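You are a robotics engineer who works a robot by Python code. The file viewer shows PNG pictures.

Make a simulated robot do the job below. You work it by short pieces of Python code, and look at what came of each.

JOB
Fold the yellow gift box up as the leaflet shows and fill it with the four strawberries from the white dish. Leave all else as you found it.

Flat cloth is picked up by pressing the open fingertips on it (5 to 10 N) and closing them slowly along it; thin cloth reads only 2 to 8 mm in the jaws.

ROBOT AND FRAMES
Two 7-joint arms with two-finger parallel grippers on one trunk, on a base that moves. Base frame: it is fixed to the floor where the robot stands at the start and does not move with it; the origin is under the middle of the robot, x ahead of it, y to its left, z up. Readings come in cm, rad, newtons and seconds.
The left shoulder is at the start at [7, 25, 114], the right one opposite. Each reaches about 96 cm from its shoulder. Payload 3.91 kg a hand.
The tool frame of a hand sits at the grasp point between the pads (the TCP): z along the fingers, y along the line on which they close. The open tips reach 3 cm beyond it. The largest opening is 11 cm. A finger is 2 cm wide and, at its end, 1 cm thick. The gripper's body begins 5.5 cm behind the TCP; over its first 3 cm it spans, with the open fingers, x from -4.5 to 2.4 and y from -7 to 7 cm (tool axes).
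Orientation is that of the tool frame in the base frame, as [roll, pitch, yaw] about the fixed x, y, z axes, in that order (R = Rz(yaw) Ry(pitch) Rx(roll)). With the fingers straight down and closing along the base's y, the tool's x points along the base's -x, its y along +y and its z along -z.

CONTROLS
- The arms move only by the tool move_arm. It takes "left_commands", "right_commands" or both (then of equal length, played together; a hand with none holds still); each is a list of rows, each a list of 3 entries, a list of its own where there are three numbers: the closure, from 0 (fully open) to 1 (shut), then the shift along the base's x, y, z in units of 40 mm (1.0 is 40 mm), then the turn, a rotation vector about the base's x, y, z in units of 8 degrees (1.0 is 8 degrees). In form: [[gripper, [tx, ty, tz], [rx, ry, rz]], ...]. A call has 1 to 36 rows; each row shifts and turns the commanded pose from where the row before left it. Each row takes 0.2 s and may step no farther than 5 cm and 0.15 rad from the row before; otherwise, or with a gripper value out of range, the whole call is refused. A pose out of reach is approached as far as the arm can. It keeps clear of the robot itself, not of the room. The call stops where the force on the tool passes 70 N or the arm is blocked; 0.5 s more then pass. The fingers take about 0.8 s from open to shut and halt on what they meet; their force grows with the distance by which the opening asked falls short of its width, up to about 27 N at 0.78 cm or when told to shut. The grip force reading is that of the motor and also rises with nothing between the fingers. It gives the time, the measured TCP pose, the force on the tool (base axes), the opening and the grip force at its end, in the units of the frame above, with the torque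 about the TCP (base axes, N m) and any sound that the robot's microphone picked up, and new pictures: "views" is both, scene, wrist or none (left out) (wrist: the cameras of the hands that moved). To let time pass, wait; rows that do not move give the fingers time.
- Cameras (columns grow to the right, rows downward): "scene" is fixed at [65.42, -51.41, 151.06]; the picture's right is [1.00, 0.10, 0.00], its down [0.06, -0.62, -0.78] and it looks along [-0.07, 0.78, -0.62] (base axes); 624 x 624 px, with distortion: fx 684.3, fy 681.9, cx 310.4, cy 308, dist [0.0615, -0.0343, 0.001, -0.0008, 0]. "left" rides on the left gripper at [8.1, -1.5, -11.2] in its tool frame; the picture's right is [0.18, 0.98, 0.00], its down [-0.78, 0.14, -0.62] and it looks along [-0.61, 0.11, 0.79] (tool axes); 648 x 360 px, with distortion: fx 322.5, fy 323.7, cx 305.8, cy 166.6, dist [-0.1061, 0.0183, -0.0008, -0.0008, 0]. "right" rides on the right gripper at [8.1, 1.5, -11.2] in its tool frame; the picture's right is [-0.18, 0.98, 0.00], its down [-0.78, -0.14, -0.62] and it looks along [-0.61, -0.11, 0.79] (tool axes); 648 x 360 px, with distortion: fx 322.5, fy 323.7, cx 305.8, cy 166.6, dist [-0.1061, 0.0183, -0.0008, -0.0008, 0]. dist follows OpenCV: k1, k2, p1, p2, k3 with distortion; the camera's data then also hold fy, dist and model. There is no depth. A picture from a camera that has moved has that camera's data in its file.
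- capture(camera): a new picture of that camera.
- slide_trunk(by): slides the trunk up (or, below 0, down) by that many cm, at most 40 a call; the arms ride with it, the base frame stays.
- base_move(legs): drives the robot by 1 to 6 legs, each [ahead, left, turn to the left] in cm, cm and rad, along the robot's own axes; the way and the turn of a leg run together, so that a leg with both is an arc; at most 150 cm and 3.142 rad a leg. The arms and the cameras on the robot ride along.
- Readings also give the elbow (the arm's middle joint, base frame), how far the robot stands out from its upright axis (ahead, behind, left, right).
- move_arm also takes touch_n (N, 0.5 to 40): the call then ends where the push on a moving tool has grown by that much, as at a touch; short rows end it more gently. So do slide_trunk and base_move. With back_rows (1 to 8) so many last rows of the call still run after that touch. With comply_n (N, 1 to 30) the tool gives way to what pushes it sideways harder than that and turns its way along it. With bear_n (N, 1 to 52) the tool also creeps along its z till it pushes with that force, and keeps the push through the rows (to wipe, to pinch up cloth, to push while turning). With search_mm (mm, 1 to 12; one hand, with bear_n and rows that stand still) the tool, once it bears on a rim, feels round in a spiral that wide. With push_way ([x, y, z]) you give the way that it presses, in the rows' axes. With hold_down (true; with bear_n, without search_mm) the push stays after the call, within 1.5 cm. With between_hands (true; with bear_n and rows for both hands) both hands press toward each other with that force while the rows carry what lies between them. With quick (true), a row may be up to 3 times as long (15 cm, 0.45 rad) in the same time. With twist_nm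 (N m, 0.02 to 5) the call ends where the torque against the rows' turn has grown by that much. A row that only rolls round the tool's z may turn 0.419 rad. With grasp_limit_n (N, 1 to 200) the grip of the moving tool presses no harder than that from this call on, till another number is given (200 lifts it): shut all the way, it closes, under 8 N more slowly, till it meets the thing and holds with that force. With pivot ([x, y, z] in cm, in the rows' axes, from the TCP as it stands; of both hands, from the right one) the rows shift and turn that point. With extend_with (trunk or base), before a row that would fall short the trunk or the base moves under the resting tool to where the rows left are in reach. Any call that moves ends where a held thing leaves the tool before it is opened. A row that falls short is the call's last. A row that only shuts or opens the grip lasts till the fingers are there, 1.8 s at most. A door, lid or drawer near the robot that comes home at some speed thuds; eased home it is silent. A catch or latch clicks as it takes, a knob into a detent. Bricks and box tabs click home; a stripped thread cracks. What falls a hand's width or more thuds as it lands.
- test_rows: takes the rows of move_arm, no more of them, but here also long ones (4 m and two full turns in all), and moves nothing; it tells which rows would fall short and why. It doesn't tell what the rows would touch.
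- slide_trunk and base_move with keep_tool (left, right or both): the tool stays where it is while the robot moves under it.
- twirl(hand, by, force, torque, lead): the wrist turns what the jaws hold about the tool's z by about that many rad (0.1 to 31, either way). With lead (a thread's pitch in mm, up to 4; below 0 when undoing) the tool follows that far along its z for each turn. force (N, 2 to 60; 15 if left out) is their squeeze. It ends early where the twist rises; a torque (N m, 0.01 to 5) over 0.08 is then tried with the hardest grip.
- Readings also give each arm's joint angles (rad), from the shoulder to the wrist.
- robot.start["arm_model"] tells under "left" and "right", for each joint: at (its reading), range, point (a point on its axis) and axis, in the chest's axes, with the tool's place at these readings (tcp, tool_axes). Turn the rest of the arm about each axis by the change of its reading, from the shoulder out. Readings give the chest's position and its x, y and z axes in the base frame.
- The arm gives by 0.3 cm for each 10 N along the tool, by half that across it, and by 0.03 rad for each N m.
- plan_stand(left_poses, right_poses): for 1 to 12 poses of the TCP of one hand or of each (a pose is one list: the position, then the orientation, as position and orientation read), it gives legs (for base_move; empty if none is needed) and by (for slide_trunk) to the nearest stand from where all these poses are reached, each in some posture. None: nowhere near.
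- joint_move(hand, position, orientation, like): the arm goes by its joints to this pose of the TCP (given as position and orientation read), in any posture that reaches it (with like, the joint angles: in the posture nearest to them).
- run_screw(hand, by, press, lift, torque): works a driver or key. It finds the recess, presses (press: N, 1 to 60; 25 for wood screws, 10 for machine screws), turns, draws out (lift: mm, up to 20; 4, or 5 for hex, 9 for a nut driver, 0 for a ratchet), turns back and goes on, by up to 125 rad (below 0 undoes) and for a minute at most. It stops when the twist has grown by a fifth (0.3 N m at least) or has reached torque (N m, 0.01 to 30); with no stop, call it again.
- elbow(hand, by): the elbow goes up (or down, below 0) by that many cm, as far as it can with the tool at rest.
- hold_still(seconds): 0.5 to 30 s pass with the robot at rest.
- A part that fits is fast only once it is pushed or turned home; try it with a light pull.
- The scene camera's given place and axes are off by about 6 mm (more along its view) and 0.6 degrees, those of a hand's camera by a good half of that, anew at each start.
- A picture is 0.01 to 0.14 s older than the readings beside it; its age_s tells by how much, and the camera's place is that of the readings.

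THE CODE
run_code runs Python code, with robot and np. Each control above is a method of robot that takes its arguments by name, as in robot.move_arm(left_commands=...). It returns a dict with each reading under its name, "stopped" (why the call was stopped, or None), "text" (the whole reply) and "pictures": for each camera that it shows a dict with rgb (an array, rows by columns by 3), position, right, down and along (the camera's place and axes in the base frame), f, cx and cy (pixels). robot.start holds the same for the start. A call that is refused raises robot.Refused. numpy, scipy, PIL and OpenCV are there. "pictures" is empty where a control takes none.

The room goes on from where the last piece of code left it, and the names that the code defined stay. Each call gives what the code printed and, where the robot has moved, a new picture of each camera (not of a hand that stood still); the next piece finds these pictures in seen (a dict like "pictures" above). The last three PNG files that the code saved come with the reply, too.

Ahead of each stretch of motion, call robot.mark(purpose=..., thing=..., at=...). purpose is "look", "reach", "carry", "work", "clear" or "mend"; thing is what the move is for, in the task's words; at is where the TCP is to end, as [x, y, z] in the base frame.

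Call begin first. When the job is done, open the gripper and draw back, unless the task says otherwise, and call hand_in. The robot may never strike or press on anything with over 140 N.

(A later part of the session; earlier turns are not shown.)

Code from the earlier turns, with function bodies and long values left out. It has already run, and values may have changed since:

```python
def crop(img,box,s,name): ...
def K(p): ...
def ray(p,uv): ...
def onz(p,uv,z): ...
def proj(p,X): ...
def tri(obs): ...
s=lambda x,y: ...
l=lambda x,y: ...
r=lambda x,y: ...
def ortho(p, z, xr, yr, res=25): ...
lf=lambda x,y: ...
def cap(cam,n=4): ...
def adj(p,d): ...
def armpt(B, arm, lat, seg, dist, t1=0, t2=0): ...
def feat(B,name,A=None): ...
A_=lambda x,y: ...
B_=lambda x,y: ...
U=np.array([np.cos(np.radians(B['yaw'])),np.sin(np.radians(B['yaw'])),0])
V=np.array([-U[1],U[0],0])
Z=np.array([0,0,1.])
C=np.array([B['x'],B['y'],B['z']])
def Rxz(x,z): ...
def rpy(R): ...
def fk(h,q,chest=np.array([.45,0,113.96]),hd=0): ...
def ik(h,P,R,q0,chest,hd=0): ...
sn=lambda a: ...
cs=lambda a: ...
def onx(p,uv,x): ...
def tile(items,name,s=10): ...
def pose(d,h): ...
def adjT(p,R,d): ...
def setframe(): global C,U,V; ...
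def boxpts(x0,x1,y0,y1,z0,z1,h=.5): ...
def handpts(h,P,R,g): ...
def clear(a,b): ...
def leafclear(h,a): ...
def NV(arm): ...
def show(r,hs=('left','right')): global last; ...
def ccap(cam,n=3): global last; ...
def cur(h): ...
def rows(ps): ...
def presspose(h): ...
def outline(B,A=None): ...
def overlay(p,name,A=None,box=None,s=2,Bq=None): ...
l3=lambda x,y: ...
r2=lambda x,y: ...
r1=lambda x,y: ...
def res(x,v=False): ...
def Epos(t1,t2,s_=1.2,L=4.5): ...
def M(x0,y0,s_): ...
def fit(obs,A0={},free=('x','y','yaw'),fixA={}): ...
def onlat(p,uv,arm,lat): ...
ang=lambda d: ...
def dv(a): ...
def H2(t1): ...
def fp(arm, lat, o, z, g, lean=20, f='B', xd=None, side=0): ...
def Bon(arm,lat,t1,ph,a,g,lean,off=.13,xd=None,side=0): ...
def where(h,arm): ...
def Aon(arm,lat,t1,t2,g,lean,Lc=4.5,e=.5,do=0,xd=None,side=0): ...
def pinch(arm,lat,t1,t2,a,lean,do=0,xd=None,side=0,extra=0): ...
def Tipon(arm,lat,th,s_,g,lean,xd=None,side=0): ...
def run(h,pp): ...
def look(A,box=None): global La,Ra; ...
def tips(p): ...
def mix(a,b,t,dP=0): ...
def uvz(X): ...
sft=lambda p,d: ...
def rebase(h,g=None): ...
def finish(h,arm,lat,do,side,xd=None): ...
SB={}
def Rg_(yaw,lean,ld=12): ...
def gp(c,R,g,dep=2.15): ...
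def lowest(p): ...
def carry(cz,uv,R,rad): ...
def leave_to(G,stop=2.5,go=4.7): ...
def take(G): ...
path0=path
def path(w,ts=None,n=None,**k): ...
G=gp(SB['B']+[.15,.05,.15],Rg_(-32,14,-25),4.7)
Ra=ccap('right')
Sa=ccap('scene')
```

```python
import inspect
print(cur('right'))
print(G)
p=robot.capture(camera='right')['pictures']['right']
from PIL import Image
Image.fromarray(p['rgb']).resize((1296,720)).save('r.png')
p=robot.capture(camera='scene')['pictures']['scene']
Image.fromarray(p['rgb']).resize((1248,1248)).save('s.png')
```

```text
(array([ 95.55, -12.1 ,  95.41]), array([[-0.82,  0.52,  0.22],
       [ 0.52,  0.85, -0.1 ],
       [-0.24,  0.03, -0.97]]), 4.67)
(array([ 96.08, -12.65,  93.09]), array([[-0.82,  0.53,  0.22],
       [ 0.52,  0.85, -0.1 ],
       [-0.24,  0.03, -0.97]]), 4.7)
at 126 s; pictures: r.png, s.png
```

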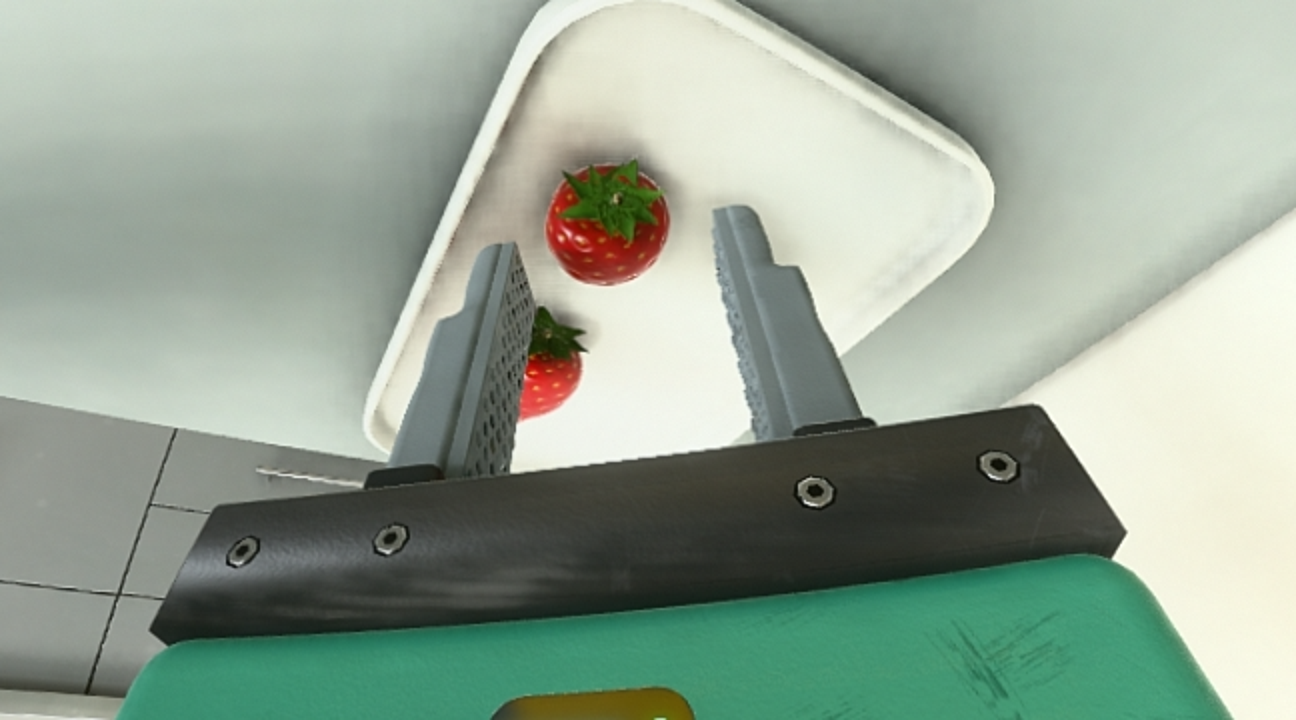

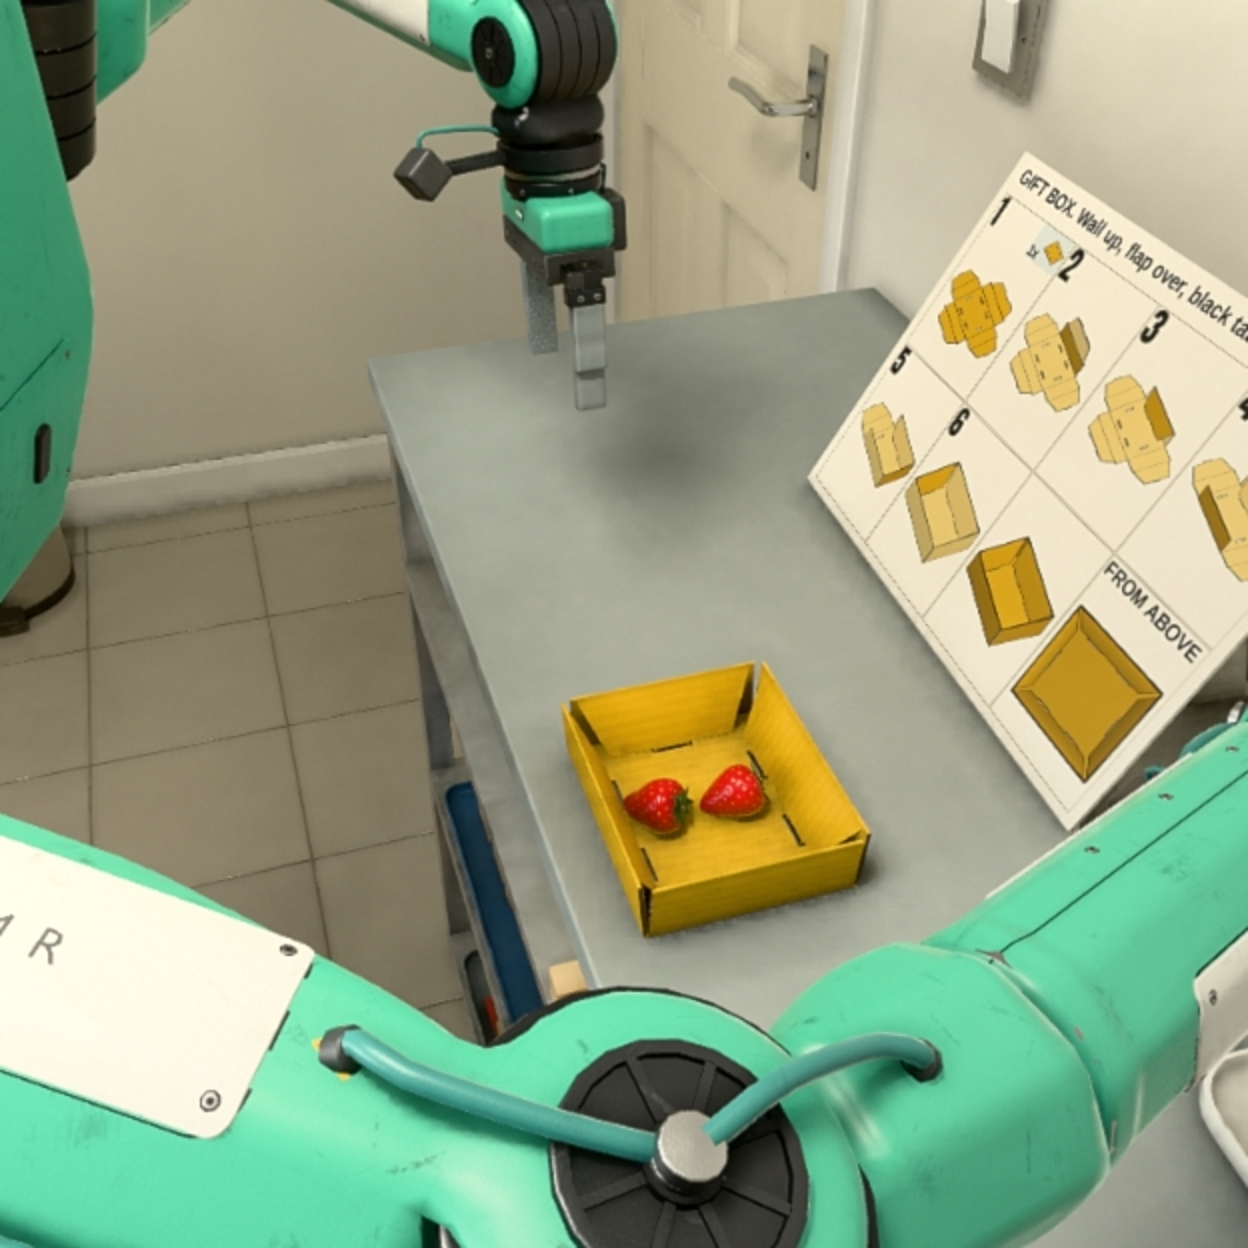

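```python
take(G)
```

```text
t 128.1 stopped None
  right [96.15, -12.77, 93.11] [3.116, 0.245, 2.573] F [-0.4, -0.5, -0.2] T [0.03, 0.01, 0.01] gap 3.19 3.5
  right joints allow a turn about the tool's z of [5.061, -1.222]
[ 96.08 -12.65  93.09]
at 128 s; pictures: scene, right
```

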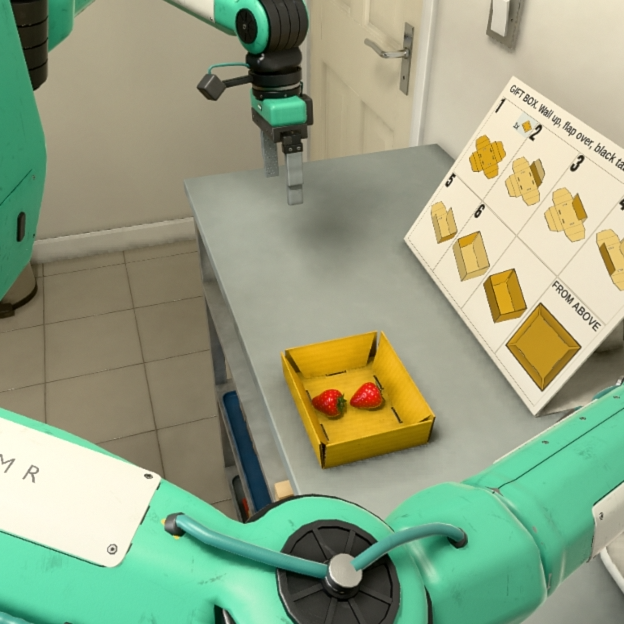

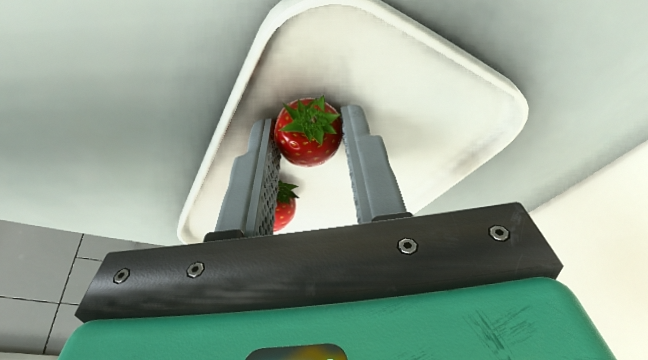

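```python
carry(90.85,(0.2,3.8),Rg_(-66,6,-10),1.62)
```

```text
2.3303302281808596 (np.float64(13.447360133255465), np.float64(6.84719408456068)) 90.17896137641857
t 131.7 stopped None
  right [64.73, 11.94, 93.28] [3.055, 0.06, 1.981] F [-0.7, 0.7, 1.9] T [0.0, 0.01, 0.03] gap 3.2 3.6
  right joints allow a turn about the tool's z of [2.967, -2.793]
[64.75 11.87 93.31]
at 132 s; pictures: scene, right
```

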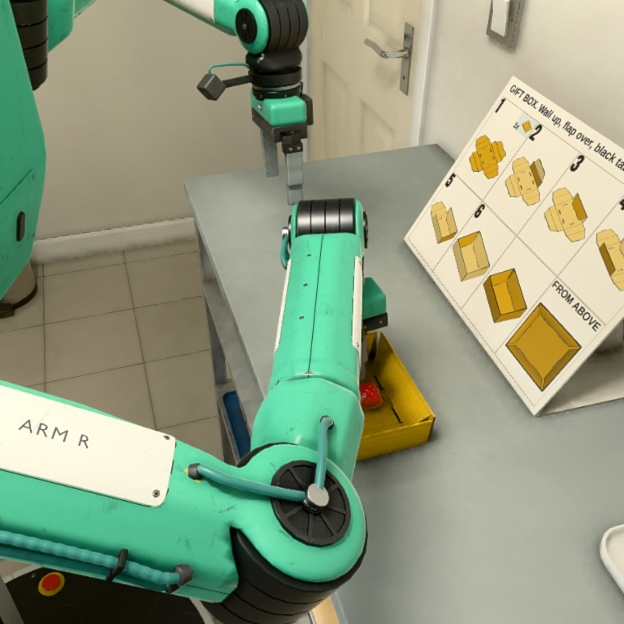

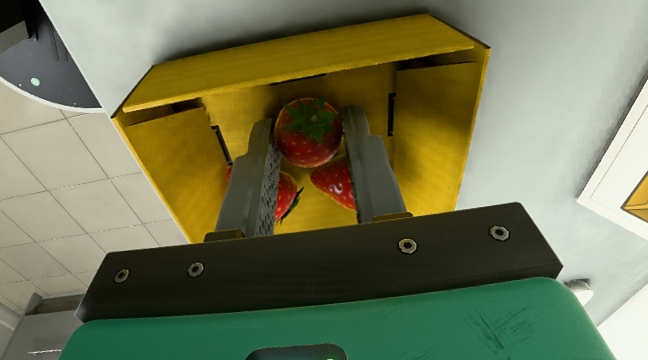

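```python
for yaw,lean,ld in [(-58,10,-20),(-58,14,-30),(-58,18,-35),(-58,22,-35)]:
    G=gp(SB['D']+np.array([0,0,.12]),Rg_(yaw,lean,ld),4.8)
    a=cur('right');a=(a[0],a[1],4.6)
    pp=path([a,sft(a,8*Z),sft(G,8*Z),G],n=20)
    print(yaw,lean,ld,lowest(G),robot.test_rows(right_commands=rows(pp))['text'])
```

```text
-58 10 -20 89.6299355608113 every row is in reach
-58 14 -30 89.5378132528619 every row is in reach
-58 18 -35 89.45120129721226 every row is in reach
-58 22 -35 89.31110731870493 every row is in reach
at 132 s; pictures: scene
```

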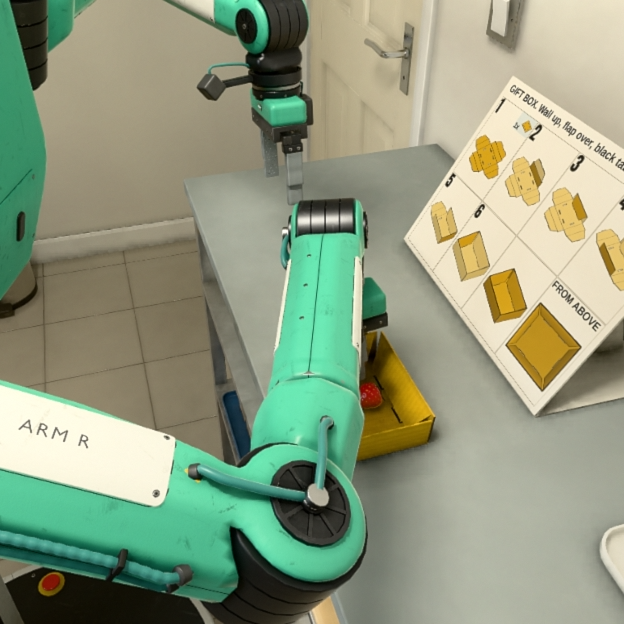

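```python
G=gp(SB['D']+np.array([0,0,.15]),Rg_(-60,10,-45),4.8)
leave_to(G,go=4.6)
```

```text
13.085531004729908 89.84035282211079
t 132.3 stopped None
  right [64.67, 11.82, 93.19] [3.055, 0.06, 1.983] F [-0.1, 0.2, 0.3] T [-0.02, 0.01, 0.0] gap 4.61 0.1
  left_mean force [0.54, -0.14, -0.22]
  right_mean force [-0.26, 0.21, 0.46]
  right joints allow a turn about the tool's z of [2.967, -2.793]
t 135.9 stopped None
  right [98.88, -18.5, 95.61] [3.086, 0.161, 2.08] F [-0.4, -0.2, -0.5] T [-0.01, 0.01, -0.03] gap 4.61 0.0
  right joints allow a turn about the tool's z of [4.712, -1.396]
[ 98.88 -18.46  95.58]
at 136 s; pictures: scene, right
```

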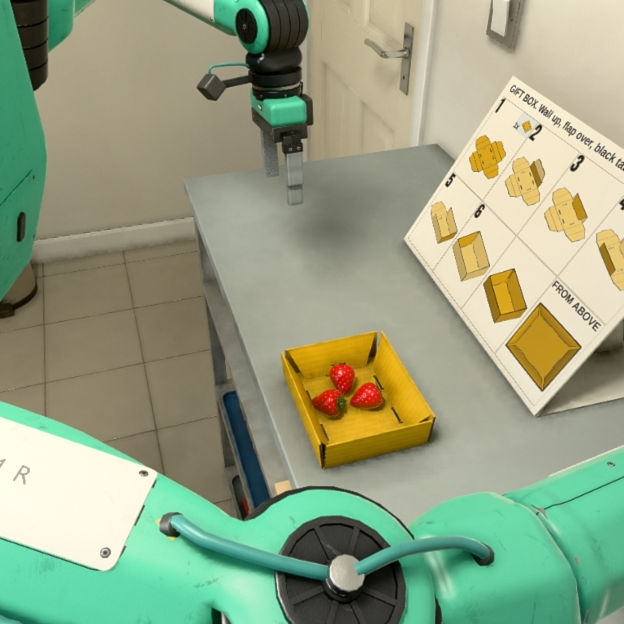

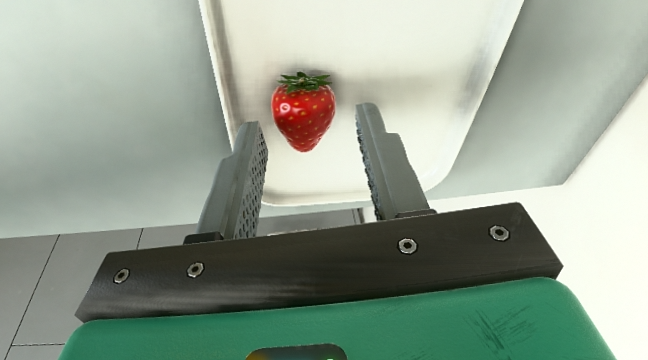

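```python
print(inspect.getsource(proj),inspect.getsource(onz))
p=seen['right']
print(proj(p,SB['D']))
for px in [(303,104),(271,102),(336,104),(304,152),(304,85)]:
    print(px,onz(p,px,90.85) if True else None)
```

```text
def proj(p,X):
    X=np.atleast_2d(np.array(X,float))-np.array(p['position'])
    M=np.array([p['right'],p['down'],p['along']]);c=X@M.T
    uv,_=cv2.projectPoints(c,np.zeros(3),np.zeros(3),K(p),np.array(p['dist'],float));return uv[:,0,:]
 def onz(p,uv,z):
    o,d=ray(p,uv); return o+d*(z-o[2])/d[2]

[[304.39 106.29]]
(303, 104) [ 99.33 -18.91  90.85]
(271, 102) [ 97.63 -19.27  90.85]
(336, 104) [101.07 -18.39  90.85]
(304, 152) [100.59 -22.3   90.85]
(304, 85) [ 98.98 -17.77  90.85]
at 136 s; pictures: none, as the robot has not moved
```

```python
G=gp(np.array([99.33,-18.86,91.0]),G[1],4.6)
take(G)
```

```text
t 138.2 stopped None
  right [98.93, -18.59, 92.94] [3.104, 0.171, 2.094] F [0.3, 0.0, 0.0] T [0.02, 0.04, -0.01] gap 3.14 3.7
  right joints allow a turn about the tool's z of [4.712, -1.396]
[ 99.07 -18.6   93.12]
at 138 s; pictures: scene, right
```

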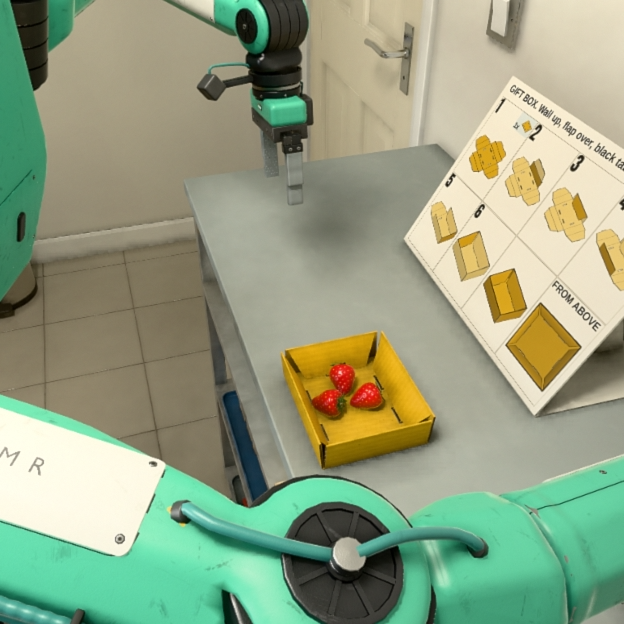

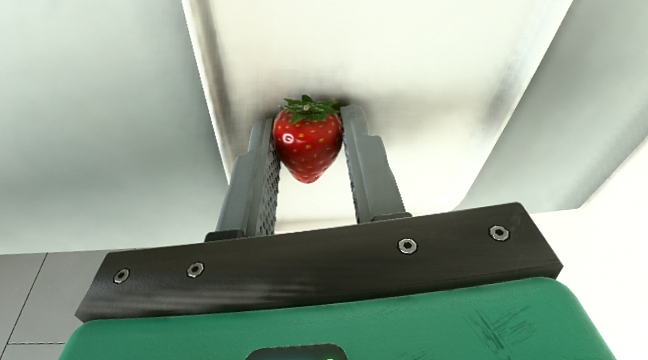

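```python
p=ccap('scene')
crop(p['rgb'],(270,320,450,480),6,'s.png')
for px in [(329,402),(368,395),(342,377),(368,409),(329,417)]:
    X=onz(p,px,90.85);print(px,(X-C)@U,(X-C)@V)
print(proj(p,C-.4*U-3.4*V+1.6*Z))
```

```text
(329, 402) -3.076388920192865 0.04393160736747294
(368, 395) 1.9206505435931365 -0.26161098993103865
(342, 377) -0.07898883401882907 3.7170008828399803
(368, 409) 1.0582773197576325 -2.469144860008823
(329, 417) -3.8709055077040997 -2.29833843540122
[[359.42 417.07]]
at 138 s; pictures: s.png
```

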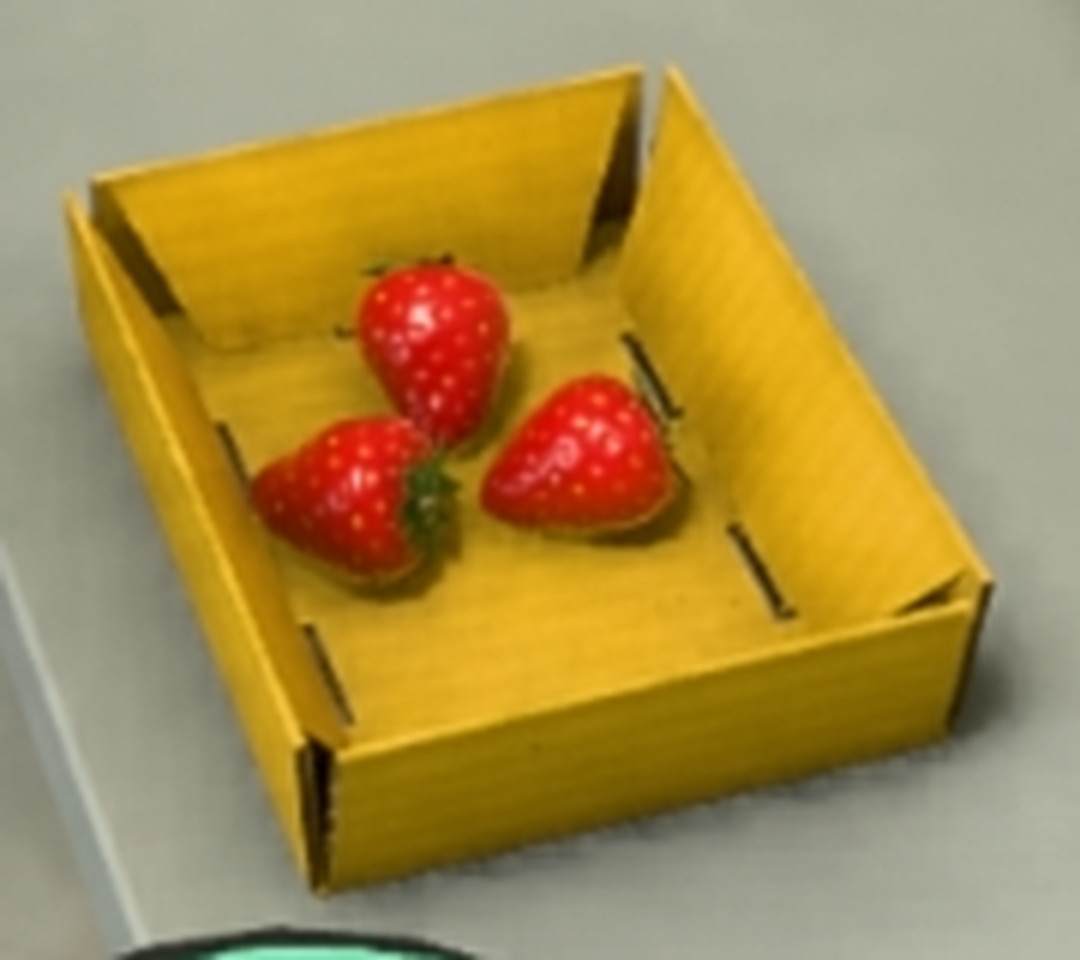

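```python
carry(90.85,(-0.4,-3.5),Rg_(-70,8,-55),1.6)
```

```text
2.122433164919781 (np.float64(15.674063715074423), np.float64(13.019833026100722)) 89.93028093351236
t 142.0 stopped None
  right [66.94, 5.03, 93.09] [3.098, 0.137, 1.911] F [0.4, -0.7, -0.2] T [0.02, -0.03, 0.0] gap 3.13 3.0
  right joints allow a turn about the tool's z of [3.665, -2.618]
[66.98  5.07 93.07]
at 142 s; pictures: scene, right
```

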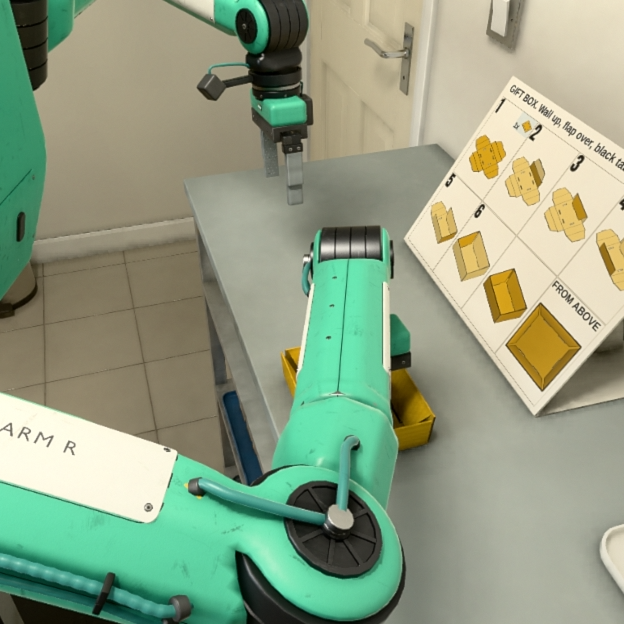

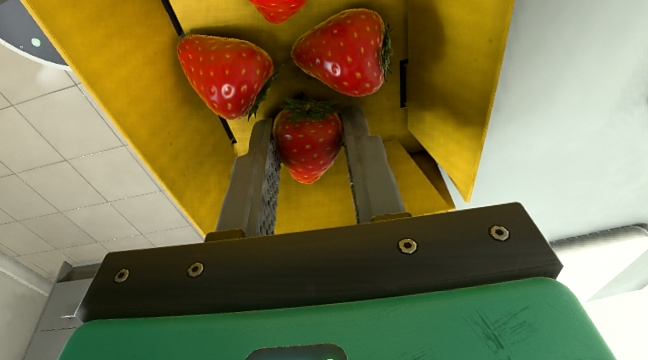

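```python
P,R,g=cur('right');a=(P,R,4.5)
up=sft(a,-6*R[:,2])
E=(np.array([62.,-16.,108.]),Rg_(-45,4,-55),11.)
m=mix(up,E,.15,2.5*Z)
w=[a,up,m,E]
pp=[a]+path(w,ts=[0,2.6,4.6,10],n=11)
cl=min(leafclear('right',p) for p in pp);t=robot.test_rows(right_commands=rows(pp))['text'];print(cl,t)
for q in pp: print(q[0],round(q[2],1),round(lowest(q),1))
assert 'every' in t and cl>3
robot.mark(purpose='clear',thing='strawberry',at=list(E[0]))
show(robot.move_arm(right_commands=rows(pp[:2])),('right',))
show(robot.move_arm(right_commands=rows(pp[1:])),('right',))
p=ccap('scene');crop(p['rgb'],(270,320,450,480),6,'s.png')
```

```text
18.11971212968402 every row is in reach
[66.94  5.03 93.09] 4.5 89.8
[66.94  5.03 93.09] 4.5 89.8
[66.87  5.35 94.31] 4.5 91.1
[66.68  5.66 96.65] 4.5 93.4
[66.45  5.71 98.82] 4.5 95.6
[ 66.16   4.8  100.93] 4.8 97.7
[ 65.8    2.67 102.73] 5.4 99.5
[ 65.33   0.37 104.06] 6.1 100.9
[ 64.77  -2.41 105.3 ] 6.9 102.1
[ 64.1   -5.69 106.38] 7.9 103.2
[ 63.33  -9.45 107.25] 9.0 104.2
[ 62.47 -13.7  107.83] 10.3 104.7
[ 62. -16. 108.] 11.0 104.9
t 142.5 stopped None
  right [66.95, 5.02, 93.1] [3.098, 0.137, 1.911] F [0.5, -0.2, 0.4] T [0.0, -0.03, 0.01] gap 4.53 0.0
  left_mean force [-0.49, 0.44, -0.27]
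  right_mean force [0.18, -0.25, -0.34]
  right joints allow a turn about the tool's z of [3.665, -2.618]
t 145.2 stopped None
  right [61.95, -15.93, 108.16] [-3.132, 0.07, 2.36] F [0.0, -0.1, -0.2] T [0.0, -0.01, -0.02] gap 11.01 0.0
  right joints allow a turn about the tool's z of [3.84, -2.094]
at 145 s; pictures: scene, right, s.png
```

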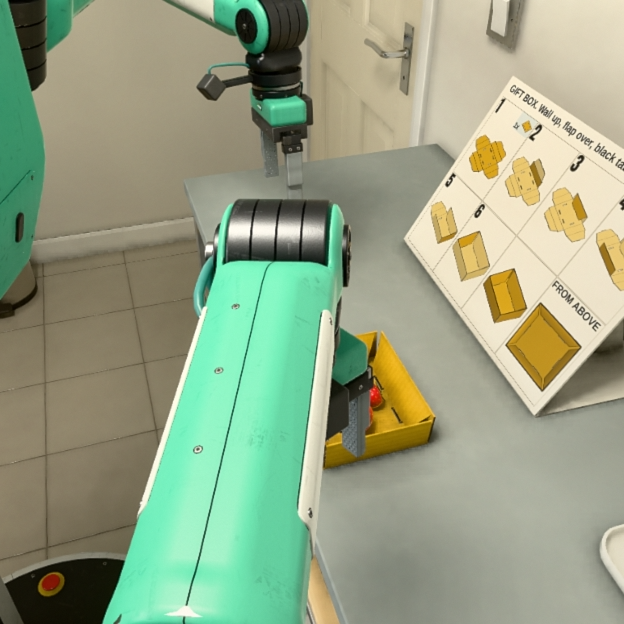

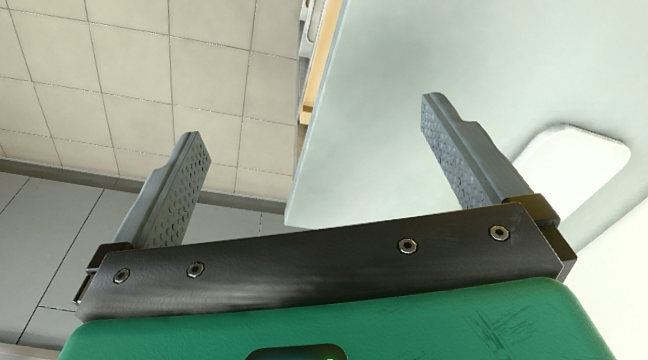

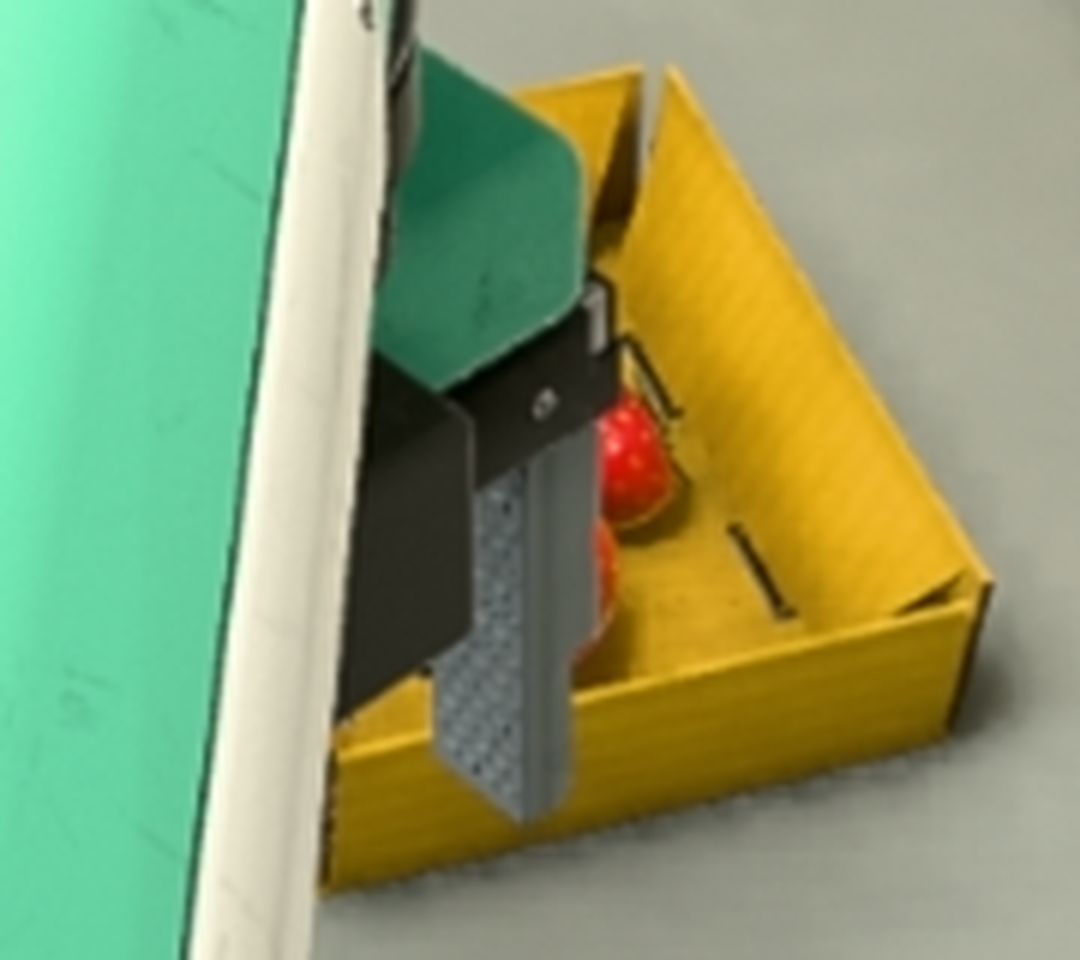

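```python
p=ccap('left');Image.fromarray(p['rgb']).resize((1296,720)).save('l.png');print(proj(p,C))
p=ccap('right');crop(p['rgb'],(480,100,648,260),5,'r.png')
```

```text
[[ 29.38 -28.01]]
at 145 s; pictures: l.png, r.png
```

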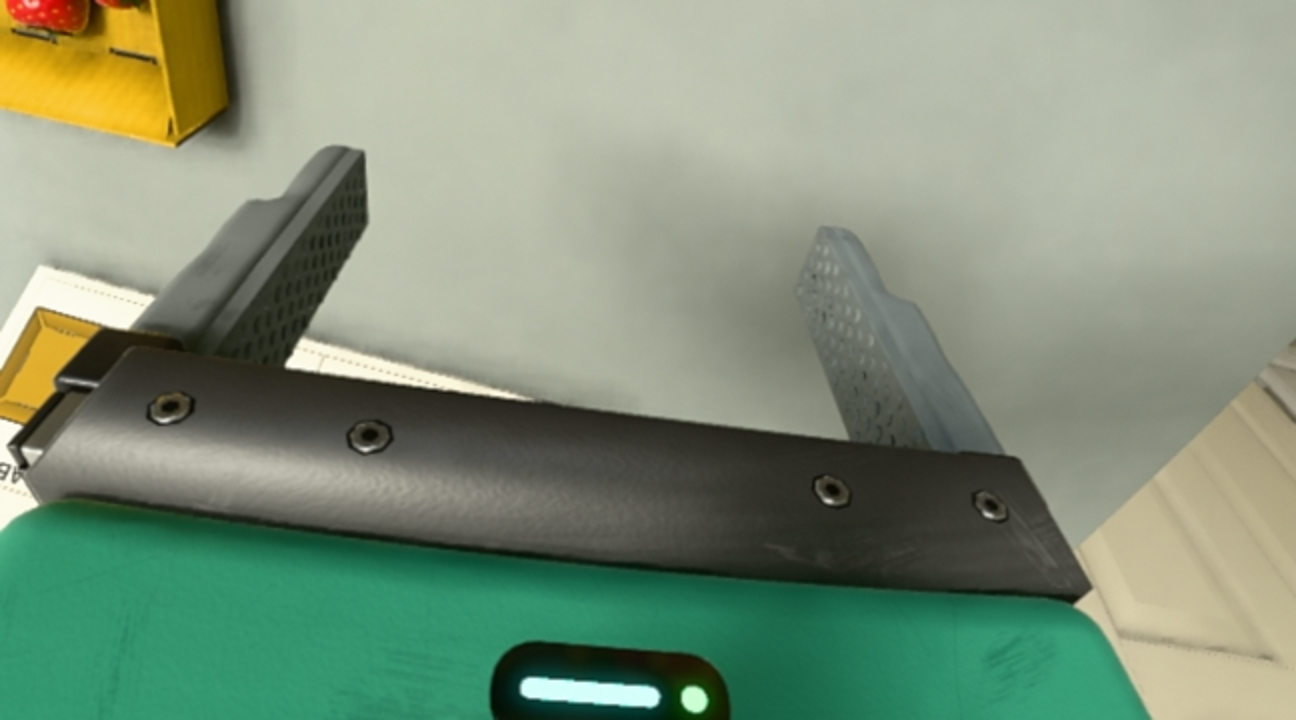

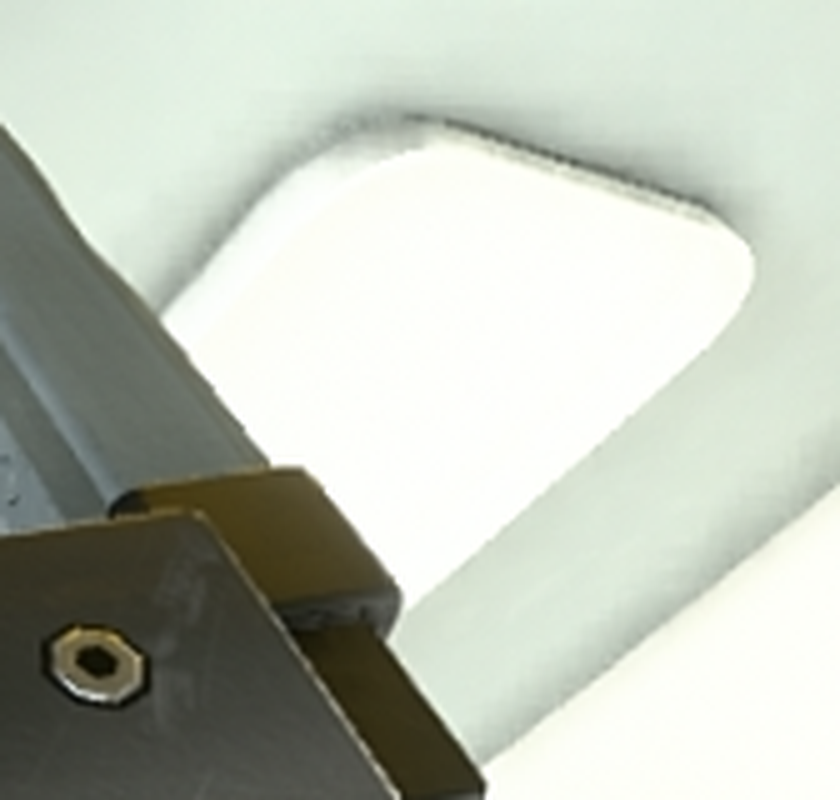

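Request:
hand_in()

```text
Handed in.
```

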